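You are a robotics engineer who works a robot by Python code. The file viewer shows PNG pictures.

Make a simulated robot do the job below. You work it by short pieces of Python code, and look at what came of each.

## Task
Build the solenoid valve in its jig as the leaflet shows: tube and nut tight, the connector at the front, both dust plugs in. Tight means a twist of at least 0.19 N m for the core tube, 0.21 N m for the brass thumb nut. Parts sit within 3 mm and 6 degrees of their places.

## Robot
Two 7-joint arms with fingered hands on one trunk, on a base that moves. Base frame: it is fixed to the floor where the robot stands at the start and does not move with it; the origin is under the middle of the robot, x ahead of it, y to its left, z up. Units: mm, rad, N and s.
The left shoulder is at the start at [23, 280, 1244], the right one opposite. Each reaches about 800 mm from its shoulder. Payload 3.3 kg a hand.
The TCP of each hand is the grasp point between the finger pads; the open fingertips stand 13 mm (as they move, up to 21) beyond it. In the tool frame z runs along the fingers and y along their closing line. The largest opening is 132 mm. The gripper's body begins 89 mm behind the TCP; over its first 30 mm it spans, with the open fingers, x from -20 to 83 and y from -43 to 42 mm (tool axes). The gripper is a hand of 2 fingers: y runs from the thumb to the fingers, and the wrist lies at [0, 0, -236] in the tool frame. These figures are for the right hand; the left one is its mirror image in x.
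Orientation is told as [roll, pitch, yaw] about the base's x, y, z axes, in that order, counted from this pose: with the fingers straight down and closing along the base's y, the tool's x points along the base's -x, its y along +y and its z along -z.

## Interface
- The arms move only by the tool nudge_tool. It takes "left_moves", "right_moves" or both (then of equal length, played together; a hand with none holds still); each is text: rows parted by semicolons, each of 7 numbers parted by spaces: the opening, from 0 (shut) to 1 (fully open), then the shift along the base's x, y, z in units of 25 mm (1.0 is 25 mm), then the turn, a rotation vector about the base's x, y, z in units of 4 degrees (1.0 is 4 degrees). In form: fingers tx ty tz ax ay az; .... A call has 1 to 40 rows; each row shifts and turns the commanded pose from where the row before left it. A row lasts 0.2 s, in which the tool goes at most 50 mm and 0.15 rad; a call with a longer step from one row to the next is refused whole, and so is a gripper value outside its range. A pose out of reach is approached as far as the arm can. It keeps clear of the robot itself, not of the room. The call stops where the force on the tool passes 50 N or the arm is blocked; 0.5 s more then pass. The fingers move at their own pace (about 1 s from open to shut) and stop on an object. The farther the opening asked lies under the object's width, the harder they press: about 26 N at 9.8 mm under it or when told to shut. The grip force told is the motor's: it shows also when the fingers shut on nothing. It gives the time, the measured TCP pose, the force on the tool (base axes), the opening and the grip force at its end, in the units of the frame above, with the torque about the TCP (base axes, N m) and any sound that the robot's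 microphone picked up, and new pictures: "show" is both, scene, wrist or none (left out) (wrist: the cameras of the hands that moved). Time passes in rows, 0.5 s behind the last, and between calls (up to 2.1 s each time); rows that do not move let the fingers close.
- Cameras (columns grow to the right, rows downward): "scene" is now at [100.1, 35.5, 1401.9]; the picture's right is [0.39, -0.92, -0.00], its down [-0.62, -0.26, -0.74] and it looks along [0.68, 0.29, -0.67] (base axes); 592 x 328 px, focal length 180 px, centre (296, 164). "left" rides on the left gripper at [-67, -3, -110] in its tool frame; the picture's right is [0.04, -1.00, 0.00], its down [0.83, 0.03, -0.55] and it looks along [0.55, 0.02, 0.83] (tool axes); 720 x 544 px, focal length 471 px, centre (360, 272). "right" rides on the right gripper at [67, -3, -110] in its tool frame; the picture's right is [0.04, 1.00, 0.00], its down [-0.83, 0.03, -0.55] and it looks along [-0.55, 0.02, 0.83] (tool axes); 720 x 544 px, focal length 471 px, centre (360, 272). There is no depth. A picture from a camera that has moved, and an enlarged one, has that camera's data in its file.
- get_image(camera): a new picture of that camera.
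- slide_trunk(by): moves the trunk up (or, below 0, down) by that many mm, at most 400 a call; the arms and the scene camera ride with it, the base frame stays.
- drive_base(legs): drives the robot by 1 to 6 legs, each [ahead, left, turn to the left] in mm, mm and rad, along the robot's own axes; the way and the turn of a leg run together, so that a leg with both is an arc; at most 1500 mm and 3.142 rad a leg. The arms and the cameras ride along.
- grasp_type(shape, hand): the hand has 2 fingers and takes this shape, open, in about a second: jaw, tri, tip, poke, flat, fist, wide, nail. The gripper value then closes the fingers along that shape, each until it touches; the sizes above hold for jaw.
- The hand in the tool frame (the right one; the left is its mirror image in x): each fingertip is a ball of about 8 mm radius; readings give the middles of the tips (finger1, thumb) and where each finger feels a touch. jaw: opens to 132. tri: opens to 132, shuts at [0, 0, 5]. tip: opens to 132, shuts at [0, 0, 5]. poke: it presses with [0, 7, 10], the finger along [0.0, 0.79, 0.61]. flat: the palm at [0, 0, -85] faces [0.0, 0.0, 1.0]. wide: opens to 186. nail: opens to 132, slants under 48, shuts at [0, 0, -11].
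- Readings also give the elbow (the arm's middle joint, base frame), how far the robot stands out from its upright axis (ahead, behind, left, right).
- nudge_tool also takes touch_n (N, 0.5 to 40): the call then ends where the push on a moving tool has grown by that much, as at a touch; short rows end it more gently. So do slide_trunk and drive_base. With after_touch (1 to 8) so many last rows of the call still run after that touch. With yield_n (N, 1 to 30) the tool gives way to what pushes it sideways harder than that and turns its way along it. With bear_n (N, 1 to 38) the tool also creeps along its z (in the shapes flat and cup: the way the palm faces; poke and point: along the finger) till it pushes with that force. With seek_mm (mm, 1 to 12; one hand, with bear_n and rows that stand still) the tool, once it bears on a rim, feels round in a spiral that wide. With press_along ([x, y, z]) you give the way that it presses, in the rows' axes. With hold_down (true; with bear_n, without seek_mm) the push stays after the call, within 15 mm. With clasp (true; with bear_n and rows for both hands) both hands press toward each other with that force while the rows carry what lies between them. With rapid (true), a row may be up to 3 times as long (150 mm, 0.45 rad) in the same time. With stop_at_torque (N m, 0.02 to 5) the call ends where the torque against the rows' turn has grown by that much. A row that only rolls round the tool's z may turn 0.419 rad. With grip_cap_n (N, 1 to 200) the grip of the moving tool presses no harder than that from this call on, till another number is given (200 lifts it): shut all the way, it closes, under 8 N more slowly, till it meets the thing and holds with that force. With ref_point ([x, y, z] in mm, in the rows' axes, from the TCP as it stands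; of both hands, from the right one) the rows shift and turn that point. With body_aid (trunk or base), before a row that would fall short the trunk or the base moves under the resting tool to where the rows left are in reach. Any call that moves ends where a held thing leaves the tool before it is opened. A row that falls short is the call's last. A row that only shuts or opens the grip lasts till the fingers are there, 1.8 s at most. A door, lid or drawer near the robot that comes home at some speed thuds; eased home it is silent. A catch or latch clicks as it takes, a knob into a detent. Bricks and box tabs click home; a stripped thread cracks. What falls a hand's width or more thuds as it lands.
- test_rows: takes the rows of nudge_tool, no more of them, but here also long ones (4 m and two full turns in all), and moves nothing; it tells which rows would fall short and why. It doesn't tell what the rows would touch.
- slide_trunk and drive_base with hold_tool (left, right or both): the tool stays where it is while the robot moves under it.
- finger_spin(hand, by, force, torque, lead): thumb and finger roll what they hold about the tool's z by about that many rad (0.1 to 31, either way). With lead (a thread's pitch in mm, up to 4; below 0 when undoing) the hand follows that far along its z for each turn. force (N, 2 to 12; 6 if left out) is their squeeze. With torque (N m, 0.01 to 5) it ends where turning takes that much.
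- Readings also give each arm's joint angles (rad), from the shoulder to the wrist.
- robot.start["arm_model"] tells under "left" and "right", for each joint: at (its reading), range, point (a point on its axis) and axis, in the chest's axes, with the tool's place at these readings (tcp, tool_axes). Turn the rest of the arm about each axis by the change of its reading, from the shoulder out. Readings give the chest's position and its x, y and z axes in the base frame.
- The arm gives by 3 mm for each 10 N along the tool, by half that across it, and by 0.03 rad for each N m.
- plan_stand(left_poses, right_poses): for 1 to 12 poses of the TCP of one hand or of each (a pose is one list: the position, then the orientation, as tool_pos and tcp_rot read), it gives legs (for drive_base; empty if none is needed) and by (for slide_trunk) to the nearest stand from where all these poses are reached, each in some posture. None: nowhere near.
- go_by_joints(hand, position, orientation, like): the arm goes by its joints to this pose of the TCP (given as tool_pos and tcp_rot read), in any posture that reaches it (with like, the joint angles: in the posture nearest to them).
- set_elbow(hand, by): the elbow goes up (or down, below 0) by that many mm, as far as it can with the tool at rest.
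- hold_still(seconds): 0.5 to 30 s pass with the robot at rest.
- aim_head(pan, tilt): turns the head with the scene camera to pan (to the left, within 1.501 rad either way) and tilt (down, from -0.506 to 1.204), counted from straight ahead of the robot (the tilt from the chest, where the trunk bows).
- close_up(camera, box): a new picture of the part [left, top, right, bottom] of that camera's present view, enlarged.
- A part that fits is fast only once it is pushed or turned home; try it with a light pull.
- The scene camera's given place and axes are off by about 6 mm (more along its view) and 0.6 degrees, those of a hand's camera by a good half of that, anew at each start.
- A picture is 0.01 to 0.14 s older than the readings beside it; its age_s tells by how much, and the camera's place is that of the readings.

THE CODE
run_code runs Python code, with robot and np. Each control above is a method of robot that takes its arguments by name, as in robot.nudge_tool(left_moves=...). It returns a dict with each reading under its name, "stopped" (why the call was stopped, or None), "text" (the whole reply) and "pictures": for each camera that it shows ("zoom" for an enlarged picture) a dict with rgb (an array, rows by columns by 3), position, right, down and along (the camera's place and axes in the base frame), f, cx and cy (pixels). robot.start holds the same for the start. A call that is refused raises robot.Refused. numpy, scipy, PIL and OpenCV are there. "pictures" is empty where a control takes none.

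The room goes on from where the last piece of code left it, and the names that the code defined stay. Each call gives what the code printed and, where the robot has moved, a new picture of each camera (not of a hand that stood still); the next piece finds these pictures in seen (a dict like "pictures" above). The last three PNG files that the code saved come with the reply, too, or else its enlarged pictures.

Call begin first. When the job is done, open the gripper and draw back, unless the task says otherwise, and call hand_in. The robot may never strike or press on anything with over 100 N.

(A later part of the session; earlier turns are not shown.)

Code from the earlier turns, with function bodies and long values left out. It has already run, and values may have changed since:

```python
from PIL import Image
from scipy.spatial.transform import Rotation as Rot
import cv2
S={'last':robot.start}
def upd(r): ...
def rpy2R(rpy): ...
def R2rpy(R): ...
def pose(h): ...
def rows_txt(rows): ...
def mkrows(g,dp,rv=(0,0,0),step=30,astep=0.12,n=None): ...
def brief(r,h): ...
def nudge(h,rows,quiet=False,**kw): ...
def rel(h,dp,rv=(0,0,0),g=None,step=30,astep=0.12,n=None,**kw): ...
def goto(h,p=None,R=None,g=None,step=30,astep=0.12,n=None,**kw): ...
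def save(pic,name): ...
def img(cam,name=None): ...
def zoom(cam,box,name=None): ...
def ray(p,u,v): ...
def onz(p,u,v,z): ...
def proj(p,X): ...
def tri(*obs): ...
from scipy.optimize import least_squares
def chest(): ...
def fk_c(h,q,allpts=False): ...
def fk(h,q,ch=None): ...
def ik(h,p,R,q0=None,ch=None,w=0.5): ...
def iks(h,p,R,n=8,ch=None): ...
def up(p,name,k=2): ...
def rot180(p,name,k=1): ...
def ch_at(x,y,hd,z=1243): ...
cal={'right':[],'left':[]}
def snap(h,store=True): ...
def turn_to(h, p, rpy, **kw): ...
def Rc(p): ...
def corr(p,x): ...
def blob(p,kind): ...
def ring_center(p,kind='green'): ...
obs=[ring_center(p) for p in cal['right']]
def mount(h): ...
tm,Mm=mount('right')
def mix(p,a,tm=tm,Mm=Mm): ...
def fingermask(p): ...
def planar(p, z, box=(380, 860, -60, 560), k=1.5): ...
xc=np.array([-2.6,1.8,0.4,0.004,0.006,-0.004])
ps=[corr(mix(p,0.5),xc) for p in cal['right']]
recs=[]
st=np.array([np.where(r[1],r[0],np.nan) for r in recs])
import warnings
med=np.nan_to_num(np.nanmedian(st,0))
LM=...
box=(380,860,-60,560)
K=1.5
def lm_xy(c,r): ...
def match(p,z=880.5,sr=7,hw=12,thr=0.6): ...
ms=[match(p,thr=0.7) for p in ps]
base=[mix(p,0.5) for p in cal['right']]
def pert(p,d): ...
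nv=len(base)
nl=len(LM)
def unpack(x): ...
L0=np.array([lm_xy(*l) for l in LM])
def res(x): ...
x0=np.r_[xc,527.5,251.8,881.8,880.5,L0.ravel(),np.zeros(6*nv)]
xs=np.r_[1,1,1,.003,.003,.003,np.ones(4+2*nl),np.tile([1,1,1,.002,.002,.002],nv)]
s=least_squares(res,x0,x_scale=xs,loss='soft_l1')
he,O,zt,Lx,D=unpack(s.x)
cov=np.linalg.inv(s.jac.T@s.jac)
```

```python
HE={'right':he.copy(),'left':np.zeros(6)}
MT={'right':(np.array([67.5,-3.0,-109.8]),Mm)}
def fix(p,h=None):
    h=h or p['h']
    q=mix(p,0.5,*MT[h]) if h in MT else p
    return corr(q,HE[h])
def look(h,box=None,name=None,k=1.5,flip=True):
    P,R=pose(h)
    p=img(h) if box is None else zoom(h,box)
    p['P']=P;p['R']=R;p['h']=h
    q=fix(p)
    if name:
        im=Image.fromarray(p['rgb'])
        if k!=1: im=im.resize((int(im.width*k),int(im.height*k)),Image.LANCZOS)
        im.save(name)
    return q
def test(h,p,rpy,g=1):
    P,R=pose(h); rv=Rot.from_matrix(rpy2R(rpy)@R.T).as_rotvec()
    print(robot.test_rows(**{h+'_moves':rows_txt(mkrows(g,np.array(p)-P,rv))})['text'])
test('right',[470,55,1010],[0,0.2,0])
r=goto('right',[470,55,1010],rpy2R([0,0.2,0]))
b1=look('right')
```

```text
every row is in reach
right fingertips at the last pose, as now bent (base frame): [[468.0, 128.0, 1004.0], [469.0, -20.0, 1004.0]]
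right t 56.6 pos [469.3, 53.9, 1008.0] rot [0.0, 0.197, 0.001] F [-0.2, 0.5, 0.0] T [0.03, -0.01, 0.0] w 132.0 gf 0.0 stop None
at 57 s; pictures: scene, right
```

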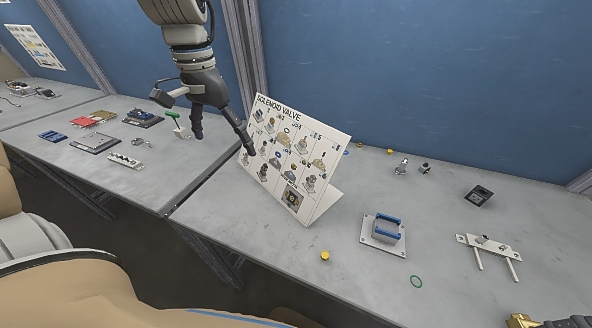

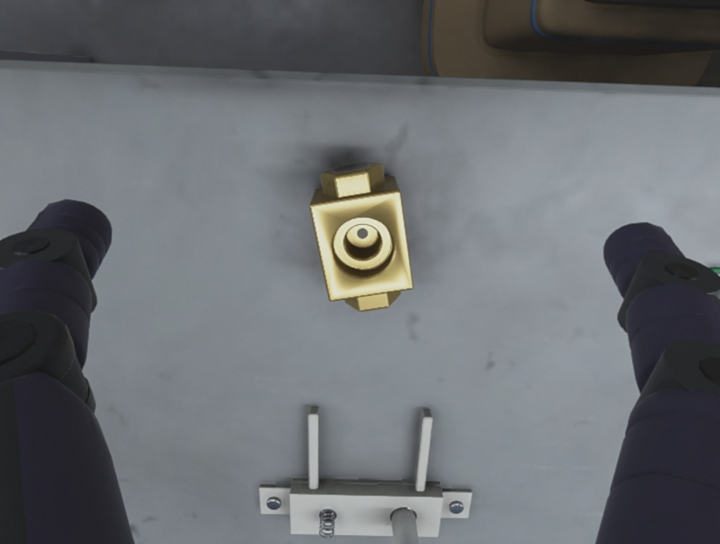

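```python
b1z=look('right',[262,160,462,311],'a.png')
r=goto('right',[500,-20,1000],rpy2R([0,0,1.3]))
b2=look('right')
c=proj(b2,[485,52,910]); print(c)
b2z=look('right',[c[0]-100,c[1]-75,c[0]+100,c[1]+76],'b.png')
```

```text
right t 59.8 pos [500.9, -20.0, 1001.6] rot [0.003, 0.001, 1.297] F [0.0, 0.0, -1.1] T [0.03, 0.01, 0.0] w 132.0 gf 0.0 stop None
[424.753 272.333]
at 60 s; pictures: scene, right, a.png, b.png
```

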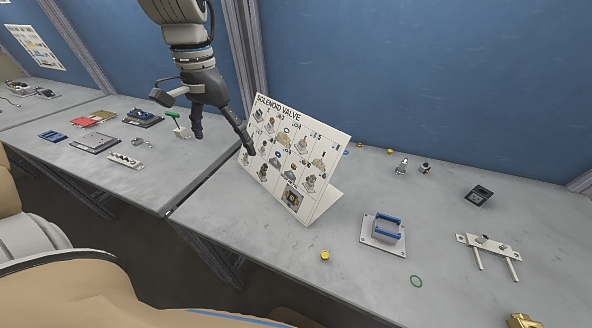

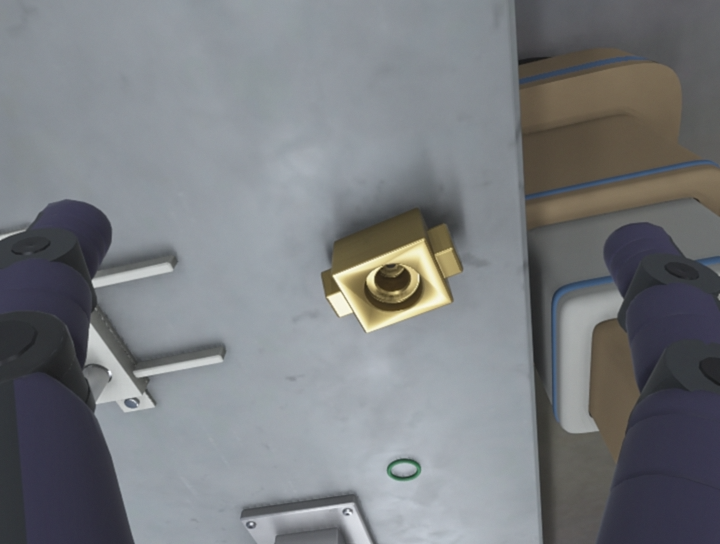

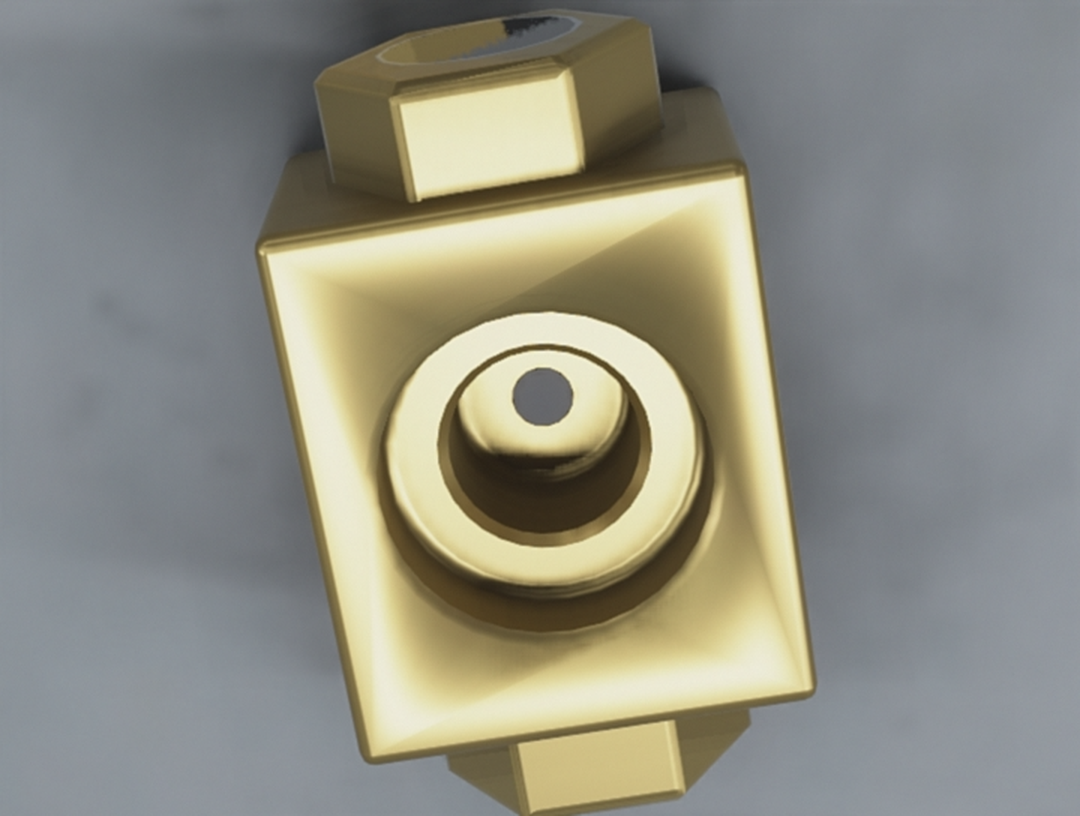

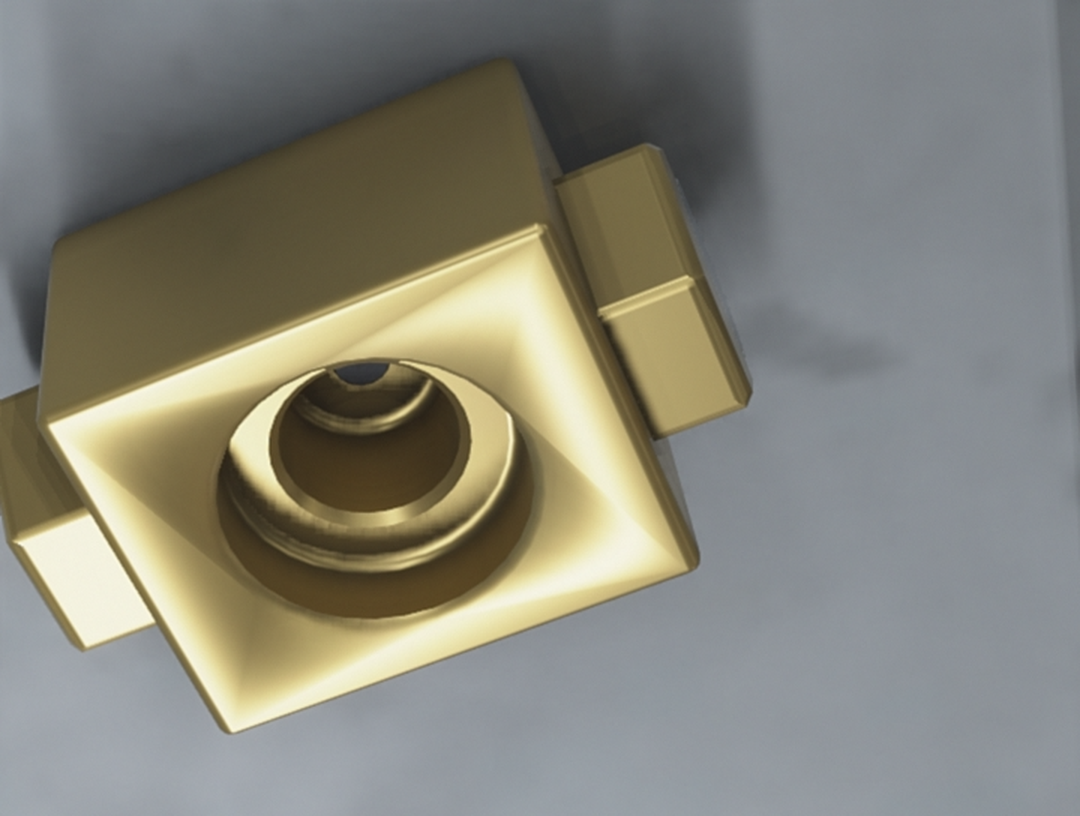

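```python
def T(*obs,k=1.5): return tri(*[(p,u/k,v/k) for p,u,v in obs])
BC=[T((b1z,*a),(b2z,*b)) for a,b in [((257,246),(544,224)),((747,162),(700,569)),((818,696),(228,737)),((366,765),(43,422))]]
for b in BC: print(b)
BC=np.array([b[0] for b in BC]); bc=BC.mean(0); print(bc,[np.linalg.norm(BC[i]-BC[(i+1)%4]) for i in range(4)])
d=(BC[2]-BC[1])+(BC[3]-BC[0]); byaw=np.arctan2(d[1],d[0]); d2=(BC[1]-BC[0])+(BC[2]-BC[3]); print(byaw,np.arctan2(-d2[0],d2[1]))
cps=[corr(pert(p,D[j]),he) for j,p in enumerate(base)]
def crop(p,X,hw=60,k=8):
    c=proj(p,X); x0=int(c[0]-hw); y0=int(c[1]-hw)
    a=np.pad(p['rgb'],((200,200),(200,200),(0,0)))[y0+200:y0+200+2*hw,x0+200:x0+200+2*hw]
    q=dict(p); q['rgb']=cv2.resize(a,None,fx=k,fy=k,interpolation=cv2.INTER_CUBIC); q['f']=p['f']*k; q['cx']=(p['cx']-x0)*k; q['cy']=(p['cy']-y0)*k
    return q
r=goto('right',[560,230,1060],rpy2R([0,0,1.57]))
r=goto('right',[625,290,1040],rpy2R([0,0.1,1.57]))
j1=look('right'); c=proj(j1,[625,338,940]); j1z=look('right',[c[0]-130,c[1]-98,c[0]+130,c[1]+98],'a.png')
r=goto('right',[580,338,1040],rpy2R([0,0.1,0]))
j2=look('right'); c=proj(j2,[625,338,940]); j2z=look('right',[c[0]-130,c[1]-98,c[0]+130,c[1]+98],'b.png')
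```

```text
(array([481.654,  31.022, 912.409]), [0.45, 0.45])
(array([472.828,  72.287, 911.983]), [0.52, 0.52])
(array([521.737,  82.51 , 912.164]), [0.45, 0.45])
(array([530.022,  41.188, 912.646]), [0.24, 0.24])
[501.56   56.751 912.301] [np.float64(42.20067618496288), np.float64(49.96609652136848), np.float64(42.147160288679885), np.float64(49.42487040820409)]
0.20660258013921992 0.20430722886717867
right t 62.8 pos [559.6, 230.6, 1059.5] rot [-0.001, 0.004, 1.579] F [1.0, 0.3, 0.1] T [-0.04, 0.02, -0.01] w 132.0 gf 0.0 stop None
right t 64.1 pos [626.0, 290.1, 1040.2] rot [0.0, 0.096, 1.569] F [-0.1, -0.2, 0.4] T [-0.03, -0.03, 0.03] w 132.0 gf 0.1 stop None
right t 67.9 pos [578.6, 338.4, 1039.8] rot [0.001, 0.101, 0.0] F [-0.8, -0.4, 0.5] T [0.0, -0.03, -0.03] w 132.0 gf 0.1 stop None
at 68 s; pictures: scene, right, a.png, b.png
```

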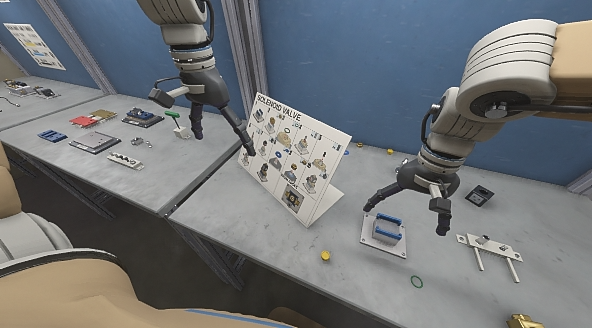

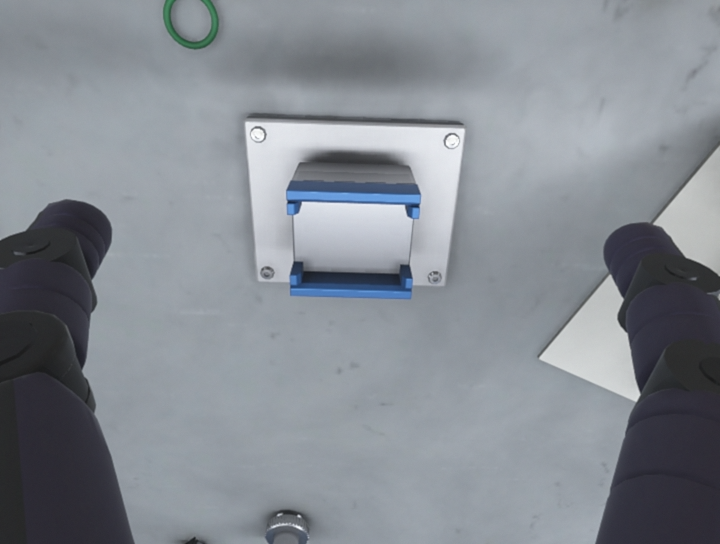

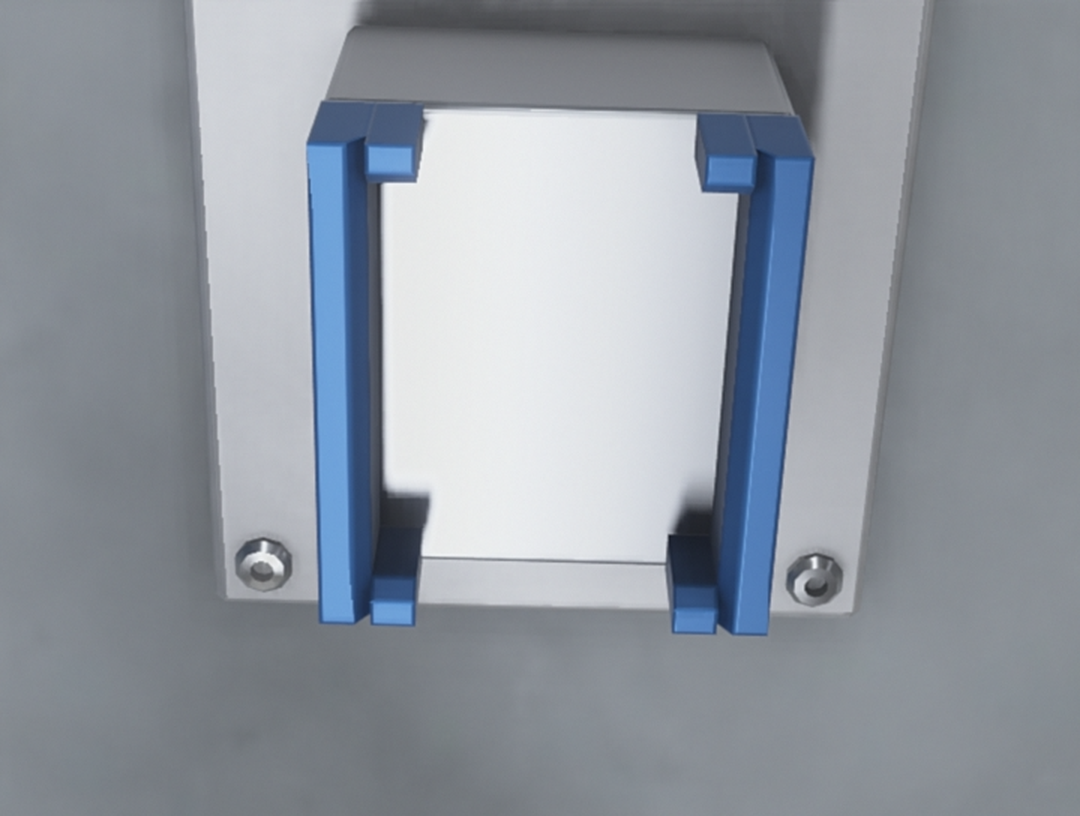

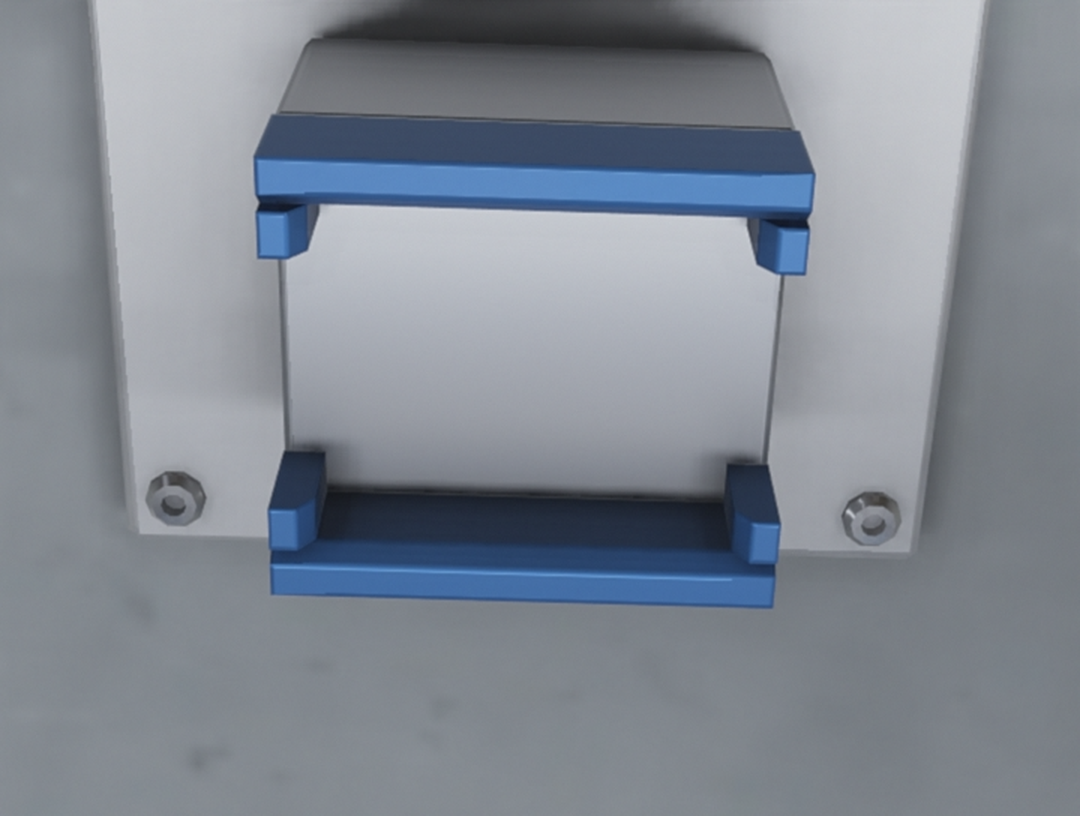

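```python
JC=[T((j1z,*a),(j2z,*b)) for a,b in [((815,158),(255,156)),((768,635),(815,174)),((320,623),(773,607)),((307,143),(271,594))]]
for b in JC: print(b)
JC=np.array([b[0] for b in JC]); jc=JC.mean(0); print(jc,[np.linalg.norm(JC[i]-JC[(i+1)%4]) for i in range(4)])
d=(JC[2]-JC[1])+(JC[3]-JC[0]); d2=(JC[1]-JC[0])+(JC[2]-JC[3]); print(np.arctan2(d[1],d[0]),np.arctan2(-d2[0],d2[1]))
print('rail bottom',T((j1z,800,117),(j2z,272,115)))
print('screw',T((j1z,262,570),(j2z,873,523)))
for uv in [(381,300),(733,300)]: print(onz(j1z,uv[0]/1.5,uv[1]/1.5,927))
for uv in [(326,470),(726,480)]: print(onz(j2z,uv[0]/1.5,uv[1]/1.5,927))
print('bore',[onz(b1z,u/1.5,v/1.5,912.3) for u,v in [(381,470),(715,470),(548,311),(548,632)]])
```

```text
(array([595.226, 305.142, 940.257]), [0.39, 0.39])
(array([594.594, 367.906, 940.808]), [0.49, 0.49])
(array([651.543, 368.61 , 940.421]), [0.6, 0.6])
(array([652.144, 305.576, 940.488]), [0.57, 0.57])
[623.377 336.808 940.493] [np.float64(62.76990137729634), np.float64(56.95400087211123), np.float64(63.0363022480168), np.float64(56.919909283977816)]
0.009996092779019182 0.009806407895613458
rail bottom (array([595.171, 305.103, 924.921]), [0.41, 0.41])
screw (array([665.803, 390.21 , 890.785]), [0.75, 0.75])
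[645.258 330.179 927.   ]
[601.671 328.347 927.   ]
[640.887 310.831 927.   ]
[640.199 362.412 927.   ]
bore [array([501.002,  41.852, 912.3  ]), array([499.762,  71.32 , 912.3  ]), array([485.913,  55.903, 912.3  ]), array([515.889,  57.305, 912.3  ])]
at 68 s; pictures: none, as the robot has not moved
```

```python
r=goto('right',[560,170,1000],rpy2R([0,0,0.2]))
for w in [100,70,55,42,28,14,0]:
    r=nudge('right',[[w/132,0,0,0,0,0,0]]*2,quiet=True); print(w,r['right_gripper_width'],r['right_fingertips'],r['right_gripper_force'])
tipv=look('right',None,'a.png')
r=upd(robot.aim_head(pan=-0.5,tilt=0.8))
c=proj(r['pictures']['scene'],pose('right')[0]); 
up(zoom('scene',[c[0]-70,c[1]-60,c[0]+70,c[1]+20]),'b.png')
```

```text
right t 69.6 pos [558.9, 167.9, 999.4] rot [0.003, -0.004, 0.199] F [0.0, -1.0, 0.5] T [-0.01, 0.01, -0.01] w 132.0 gf 0.0 stop None
100 96.4 [[0.1, 58.3, 5.0], [-0.3, -58.2, 4.8]] 0.0
70 69.7 [[0.0, 42.6, 4.7], [-0.2, -43.5, 5.1]] 0.1
55 53.8 [[0.2, 35.1, 5.6], [0.6, -34.8, 3.4]] 0.1
42 41.2 [[-0.1, 29.4, 4.5], [0.1, -30.4, 5.2]] 0.1
28 27.6 [[-0.4, 20.9, 4.2], [0.5, -21.7, 4.0]] 0.0
14 12.9 [[-0.4, 10.7, 4.2], [0.0, -13.4, 3.6]] 0.0
0 0.0 [[-0.5, 4.7, 4.6], [0.0, -4.0, 3.5]] 25.9
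at 81 s; pictures: scene, right, a.png, b.png
```

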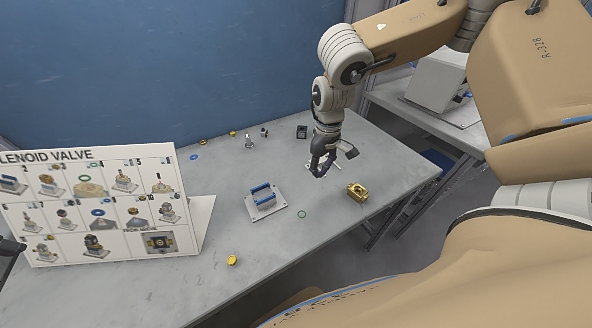

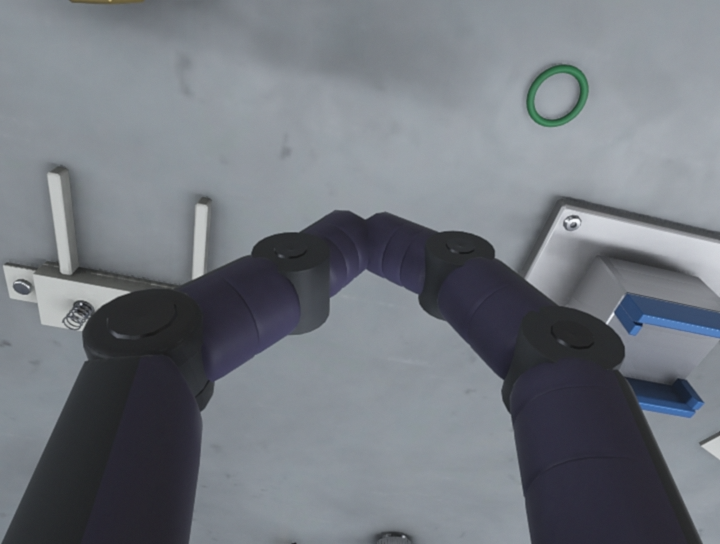

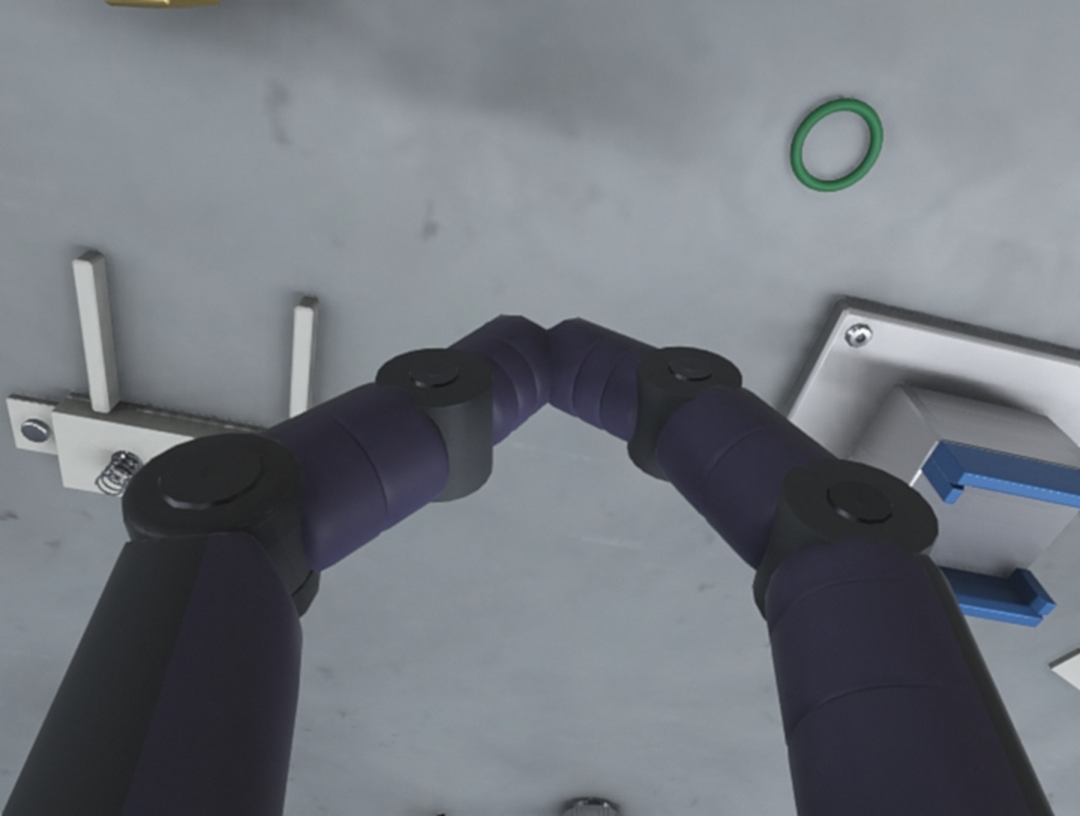

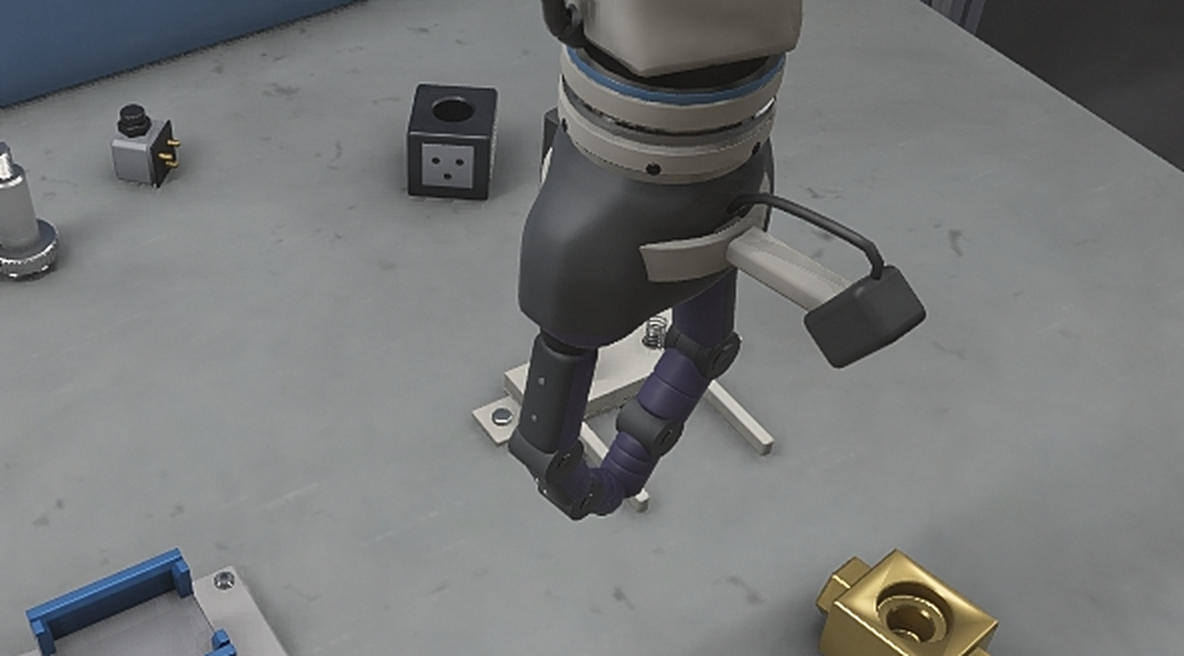

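```python
P,R=pose('right'); print(proj(tipv,P+R@[0,0,5]), proj(tipv,P+R@[0,8,5]))
r=rel('right',[0,0,-90],g=30/132)
r=rel('right',[0,0,-25],step=2,touch_n=2)
r=upd(robot.hold_still(seconds=0.5)); brief(r,'right'); print(r['right_fingertips']); print(r['text'])
tv=look('right',None,'a.png')
```

```text
[366.074 246.4  ] [395.281 247.563]
right t 82.1 pos [559.9, 168.8, 908.7] rot [0.001, 0.001, 0.197] F [-0.2, -0.7, -0.2] T [-0.01, 0.0, 0.01] w 29.2 gf 0.0 stop None
right t 84.6 pos [560.4, 168.6, 893.4] rot [0.002, -0.001, 0.199] F [-0.8, 0.4, 0.7] T [0.0, 0.0, 0.0] w 29.8 gf 0.0 stop stopped in row 10 (right hand): the force on the tool changed by as much as was asked; the commanded pose now lies on the row's line, as far along as the tool got
right t 85.1 pos [559.3, 168.9, 894.5] rot [0.002, 0.0, 0.201] F [-0.4, -0.6, 0.7] T [0.02, 0.01, 0.02] w 30.5 gf 0.1 stop None
[[0.3, 23.1, 5.1], [0.0, -23.6, 4.8]]
time: 85.1
left_tool_pos: [530.2, 740.8, 1170.0]
left_tcp_rot: [-0.001, 0.0, 3.096]
left_ft_force: [0.0, 0.3, -0.4]
left_mean force: [-0.05, 0.03, -0.09]
left_wrist_torque: [-0.02, 0.01, -0.02]
left_gripper_width: 131.8
left_gripper_force: 0.2
left_shape: jaw
left_fingertips: [[0.3, 73.9, 4.3], [-0.7, -75.4, 5.5]]
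left_joint angles: [2.705, 0.637, -2.234, 1.944, -1.391, 0.813, 1.037]
left_elbow: [349.0, 867.1, 1460.7]
right_tool_pos: [559.3, 168.9, 894.5]
right_tcp_rot: [0.002, 0.0, 0.201]
right_ft_force: [-0.4, -0.6, 0.7]
right_mean force: [-0.12, -0.06, 0.79]
right_wrist_torque: [0.02, 0.01, 0.02]
right_gripper_width: 30.5
right_gripper_force: 0.1
right_shape: jaw
right_fingertips: [[0.3, 23.1, 5.1], [0.0, -23.6, 4.8]]
right_touch: [[0.1, 21.6, 14.2], -]
right_joint angles: [1.848, 0.586, -2.171, 1.937, -1.07, 0.045, 1.096]
right_elbow: [474.6, 10.0, 1296.1]
trunk travel left (down, up): [-527.0, 234.0]
robot x, y, heading: [201.5, 434.1, -0.001]
stands out: [404.0, 312.0, 508.0, 493.0]
chest position: [208.4, 432.5, 1244.5]
chest axes: [[0.9998, -0.0006, -0.0177], [0.0006, 1.0, -0.0001], [0.0177, 0.0001, 0.9998]]
head pan, tilt: [-0.499, 0.799]
at 85 s; pictures: scene, right, a.png
```

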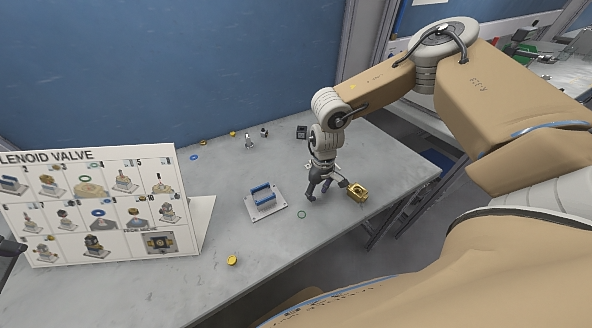

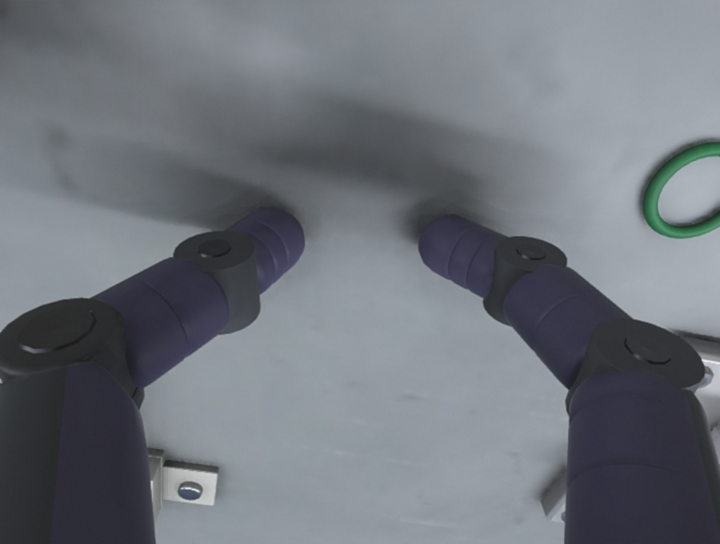

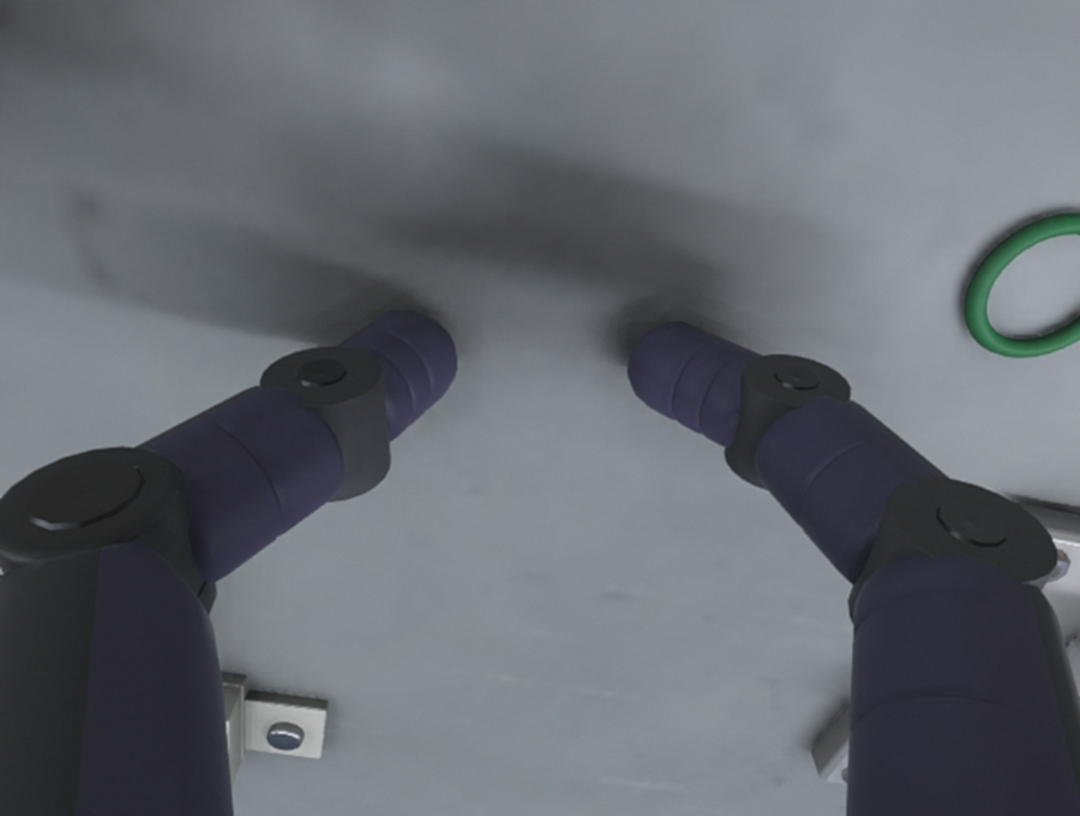

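```python
def toolcam(p,h=None):
    # the picture's camera, in the tool frame
    h=h or p['h']; q=dict(p); q['position']=MT[h][0].copy(); q['right'],q['down'],q['along']=MT[h][1].T
    return corr(q,HE[h])
print(proj(toolcam(tv),[0,0,5]),proj(toolcam(tv),[0,15.3,5]),proj(toolcam(tv),[0,-15.3,5]))
r=rel('right',[0,0,70])
r=goto('right',[501.5,56.7,960],rpy2R([0,0,0.205]),g=70/132)
r=goto('right',[501.5,56.7,930],rpy2R([0,0,0.205]))
v=look('right',None,'a.png')
```

```text
[363.094 243.528] [419.132 245.738] [306.763 241.307]
right t 86.2 pos [560.9, 168.5, 964.8] rot [0.002, -0.003, 0.199] F [0.2, -0.6, 0.8] T [-0.01, 0.0, 0.01] w 30.3 gf 0.0 stop None
right t 87.8 pos [500.8, 56.9, 957.8] rot [-0.003, 0.005, 0.209] F [-0.6, 0.4, 0.5] T [-0.01, -0.01, -0.01] w 69.3 gf 0.0 stop None
right t 88.5 pos [499.7, 54.9, 930.2] rot [0.003, 0.001, 0.2] F [0.3, -0.5, 0.1] T [0.0, 0.01, 0.0] w 69.3 gf 0.0 stop None
at 88 s; pictures: scene, right, a.png
```

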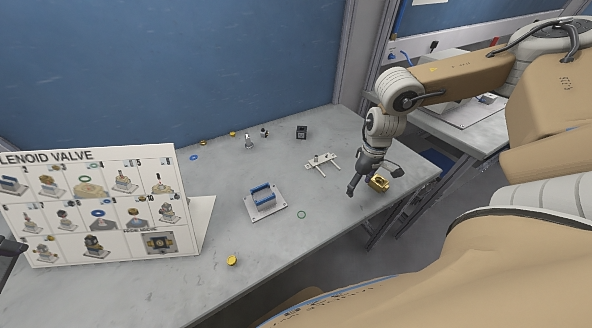

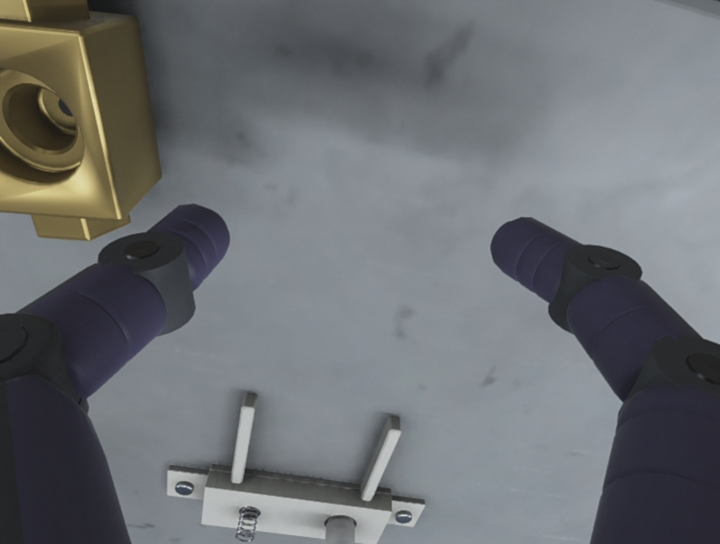

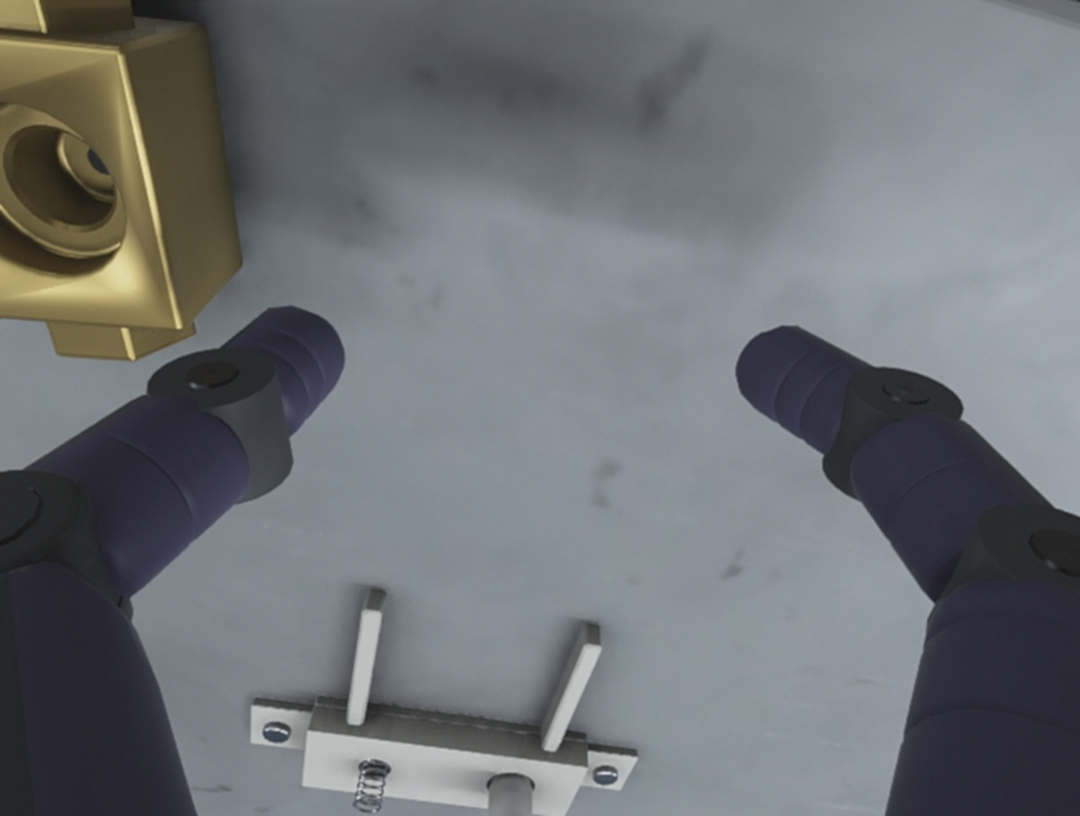

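```python
print([onz(v,u/1.5,w/1.5,912) for u,w in [(126,48),(181,328)]])
print(S['last']['text'])
r=rel('right',[0,0,70],g=1)
r=goto('right',[450,-20,1000],rpy2R([0,0.15,0.2]))
b1=look('right'); b1z=look('right',[240,130,480,311],'a.png')
```

```text
[array([467.446, -21.006, 912.   ]), array([516.866, -14.109, 912.   ])]
time: 88.5
left_tool_pos: [528.5, 739.4, 1171.2]
left_tcp_rot: [-0.001, 0.0, 3.096]
left_ft_force: [-0.3, 0.5, -0.2]
left_wrist_torque: [0.0, 0.01, 0.01]
left_gripper_width: 131.8
left_gripper_force: 0.1
left_shape: jaw
left_fingertips: [[0.3, 73.9, 4.3], [-0.7, -75.4, 5.5]]
left_joint angles: [2.704, 0.635, -2.234, 1.943, -1.389, 0.813, 1.037]
left_elbow: [349.0, 867.1, 1460.7]
right_tool_pos: [499.7, 54.9, 930.2]
right_tcp_rot: [0.003, 0.001, 0.2]
right_ft_force: [0.3, -0.5, 0.1]
right_wrist_torque: [0.0, 0.01, 0.0]
right_gripper_width: 69.3
right_gripper_force: 0.0
right_shape: jaw
right_fingertips: [[0.5, 43.2, 5.8], [-0.7, -42.1, 4.0]]
right_joint angles: [2.056, 1.061, -2.236, 2.187, -1.239, 0.042, 0.857]
right_elbow: [373.4, -92.5, 1306.3]
right joints allow a turn about the tool's z of: [2.094, -3.84]
trunk travel left (down, up): [-527.0, 234.0]
robot x, y, heading: [201.5, 434.1, -0.001]
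stands out: [377.0, 312.0, 507.0, 597.0]
chest position: [208.1, 431.5, 1245.0]
chest axes: [[0.9998, -0.0006, -0.0174], [0.0006, 1.0, 0.0008], [0.0174, -0.0008, 0.9998]]
head pan, tilt: [-0.499, 0.799]
right t 90.3 pos [501.6, 56.0, 1003.6] rot [-0.002, -0.002, 0.201] F [0.1, 0.1, -0.8] T [-0.08, 0.04, -0.02] w 131.4 gf 0.1 stop None
right t 91.6 pos [449.5, -20.8, 997.2] rot [0.007, 0.149, 0.203] F [0.8, -0.2, -0.1] T [-0.01, 0.02, 0.0] w 131.5 gf 0.0 stop None
at 92 s; pictures: scene, right, a.png
```

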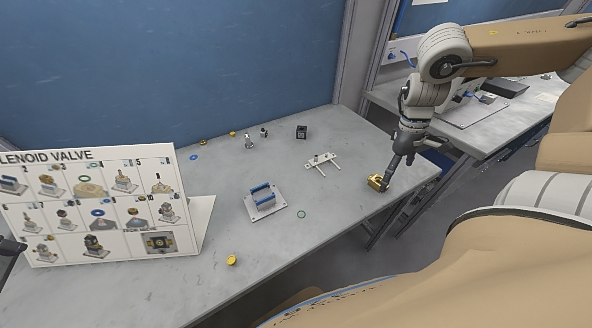

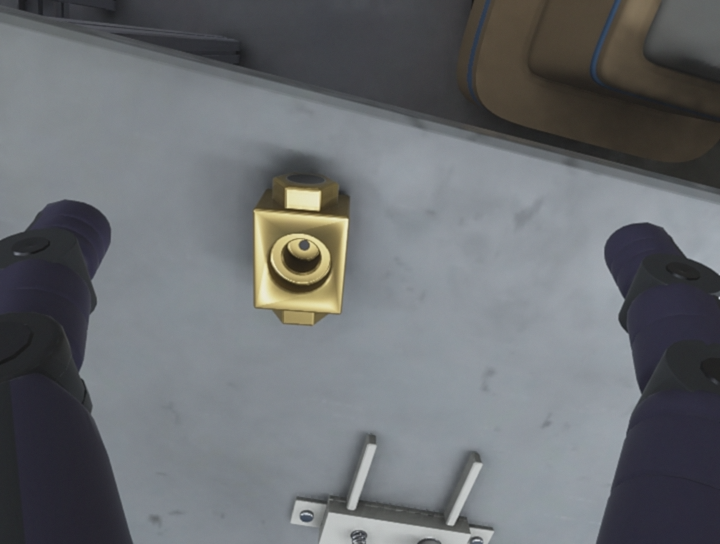

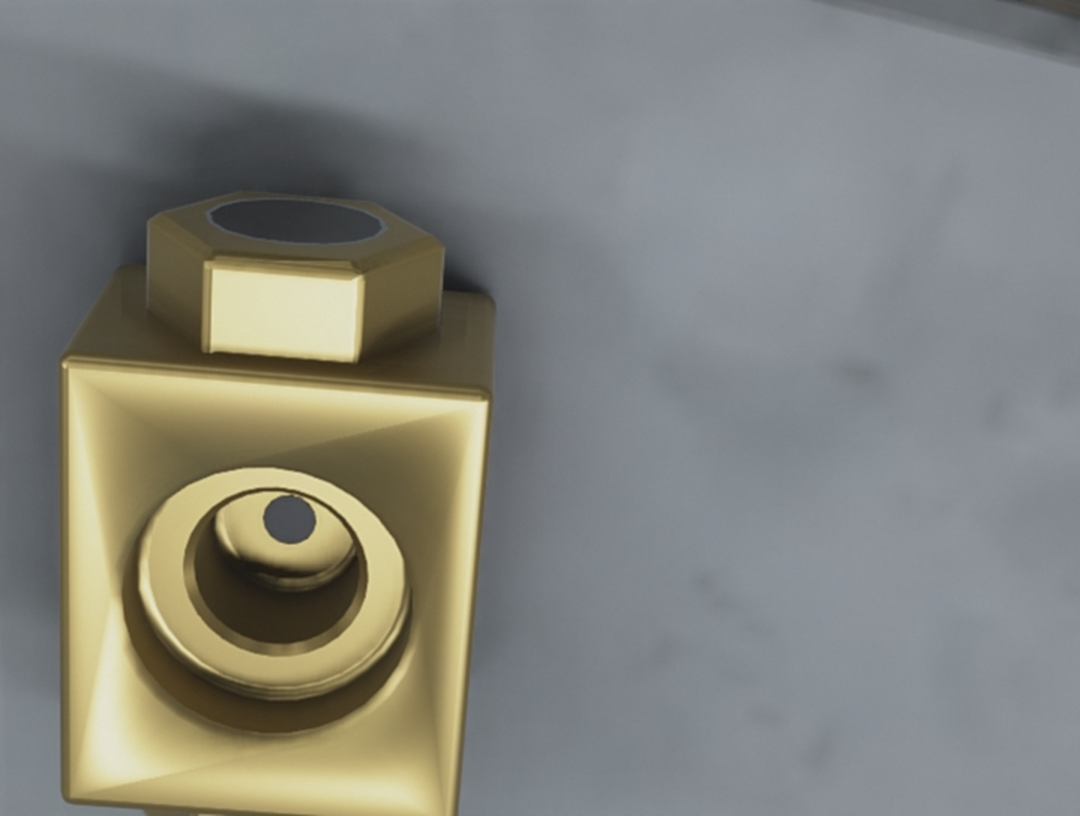

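```python
def rect(pts):
    pts=np.array(pts); c=pts.mean(0); d=(pts[2]-pts[1])+(pts[3]-pts[0]); d2=(pts[1]-pts[0])+(pts[2]-pts[3])
    return c,(np.arctan2(d[1],d[0]),np.arctan2(-d2[0],d2[1])),[round(np.linalg.norm(pts[i]-pts[(i+1)%4]),1) for i in range(4)]
print(rect([onz(b1z,60/1.5,360/1.5,912),onz(b1z,493/1.5,395/1.5,912),onz(b1,341,314.5,912),onz(b1z,62/1.5,802/1.5,912)]))
bc,by,_=rect([onz(b1z,60/1.5,360/1.5,912),onz(b1z,493/1.5,395/1.5,912),onz(b1,341,314.5,912),onz(b1z,62/1.5,802/1.5,912)]); by=np.mean(by)
r=goto('right',[bc[0],bc[1],945],rpy2R([0,0,by]),g=70/132,step=20)
v=look('right',None,'a.png')
```

```text
(array([496.638, -37.185, 912.   ]), (np.float64(0.15379047606110696), np.float64(0.15698390234141268)), [np.float64(42.4), np.float64(49.7), np.float64(42.3), np.float64(49.6)])
right t 92.9 pos [496.4, -34.5, 944.0] rot [-0.009, 0.004, 0.156] F [0.5, 0.8, -1.6] T [0.0, 0.0, 0.0] w 74.4 gf 0.1 stop None
at 93 s; pictures: scene, right, a.png
```

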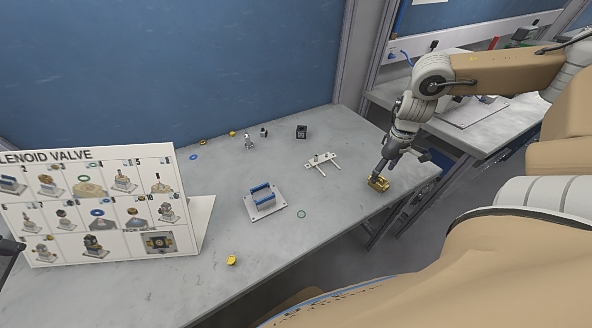

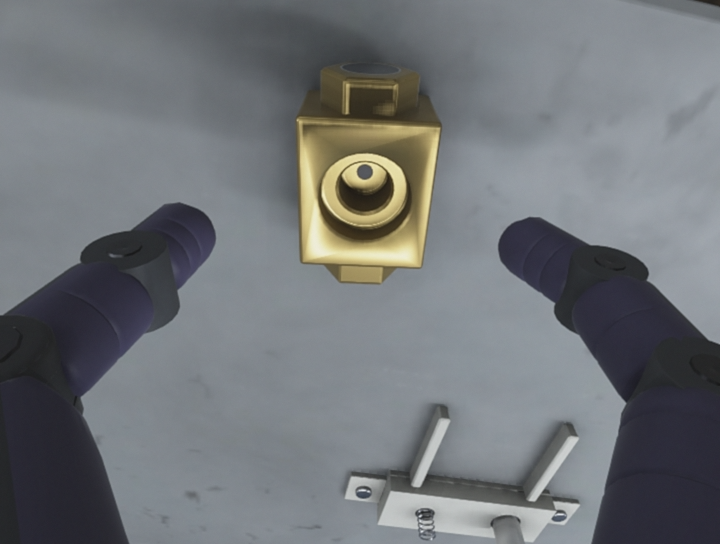

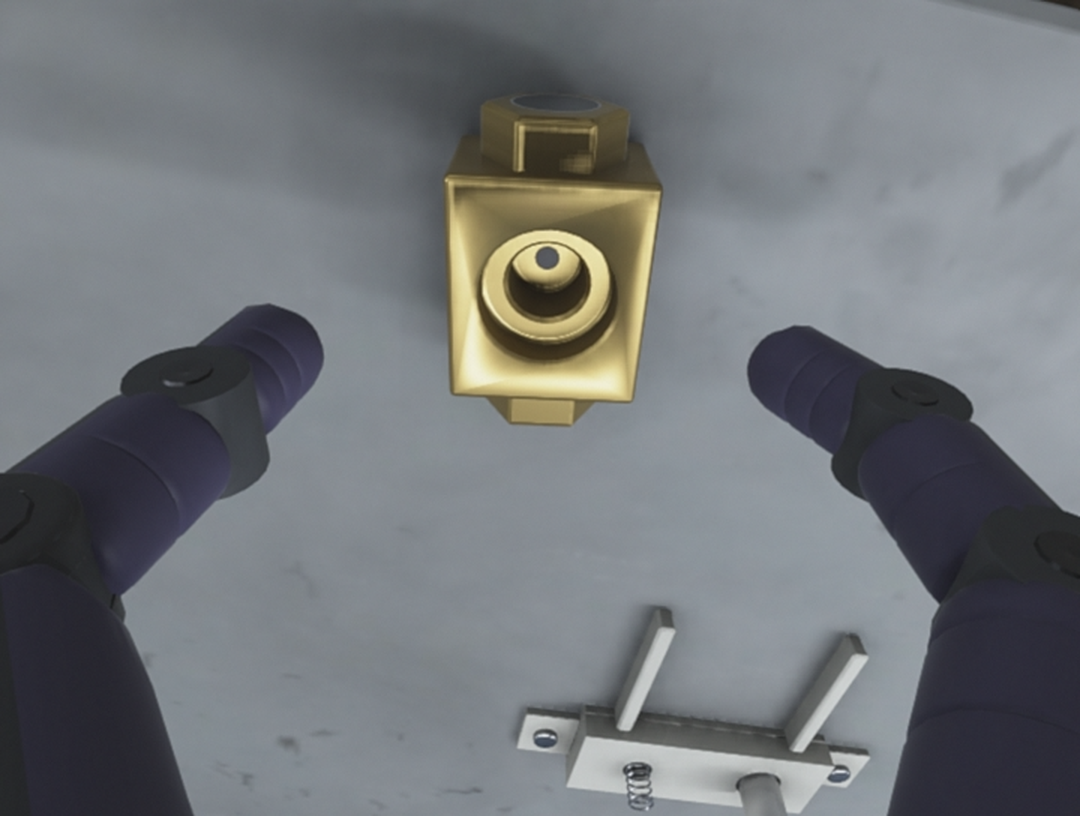

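```python
def intool(p,u,v,ztool,k=1.5):
    return onz(toolcam(p),u/k,v/k,ztool)
pts=[onz(v,u/1.5,w/1.5,912) for u,w in [(443,176),(663,186),(634,403),(450,394)]]
print(rect(pts))
pt=np.array([intool(v,u,w,32.5) for u,w in [(443,176),(663,186),(634,403),(450,394)]]); print(rect(pt))
P,R=pose('right'); off=pt.mean(0); d=R@[off[0],off[1],0]; print(d)
r=rel('right',[d[0],d[1],910.5-944.5],step=10,touch_n=8)
r=nudge('right',[[0,0,0,0,0,0,0]]*2,grip_cap_n=200); print(r['right_fingertips'],r.get('right_touch'))
r=rel('right',[0,0,30],step=8)
r=upd(robot.hold_still(seconds=1)); print(r['right_mean force'],r['right_gripper_width'],r.get('right_touch'))
v=look('right',None,'a.png')
```

```text
(array([495.693, -34.567, 912.   ]), (np.float64(0.15920032540186133), np.float64(0.15379090575011597)), [np.float64(42.9), np.float64(50.5), np.float64(43.1), np.float64(50.1)])
(array([ 0.217,  0.642, 32.5  ]), (np.float64(3.138540013433873), np.float64(0.00640962106183969)), [np.float64(42.7), np.float64(50.5), np.float64(43.0), np.float64(50.0)])
[-0.314  0.6   -0.005]
right t 94.8 pos [495.5, -35.7, 911.0] rot [-0.009, 0.004, 0.156] F [0.0, 0.6, 0.1] T [0.02, 0.0, -0.01] w 70.0 gf 0.0 stop None
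right t 97.2 pos [495.8, -33.4, 909.9] rot [-0.007, 0.004, 0.156] F [0.3, 0.1, -2.1] T [0.01, -0.01, -0.03] w 36.3 gf 26.0 stop None
[[-1.3, 27.1, 4.2], [-0.2, -24.9, 4.5]] [[0.6, 22.6, 5.0], [-0.6, -19.6, 4.0]]
right t 98.8 pos [497.6, -34.5, 942.1] rot [-0.009, 0.002, 0.156] F [-0.7, -0.3, -4.0] T [-0.02, -0.02, 0.01] w 36.3 gf 26.2 stop None
[-0.3, -0.11, -5.01] 36.3 [[0.0, 22.8, 5.2], [-0.3, -19.2, 3.7]]
at 100 s; pictures: scene, right, a.png
```

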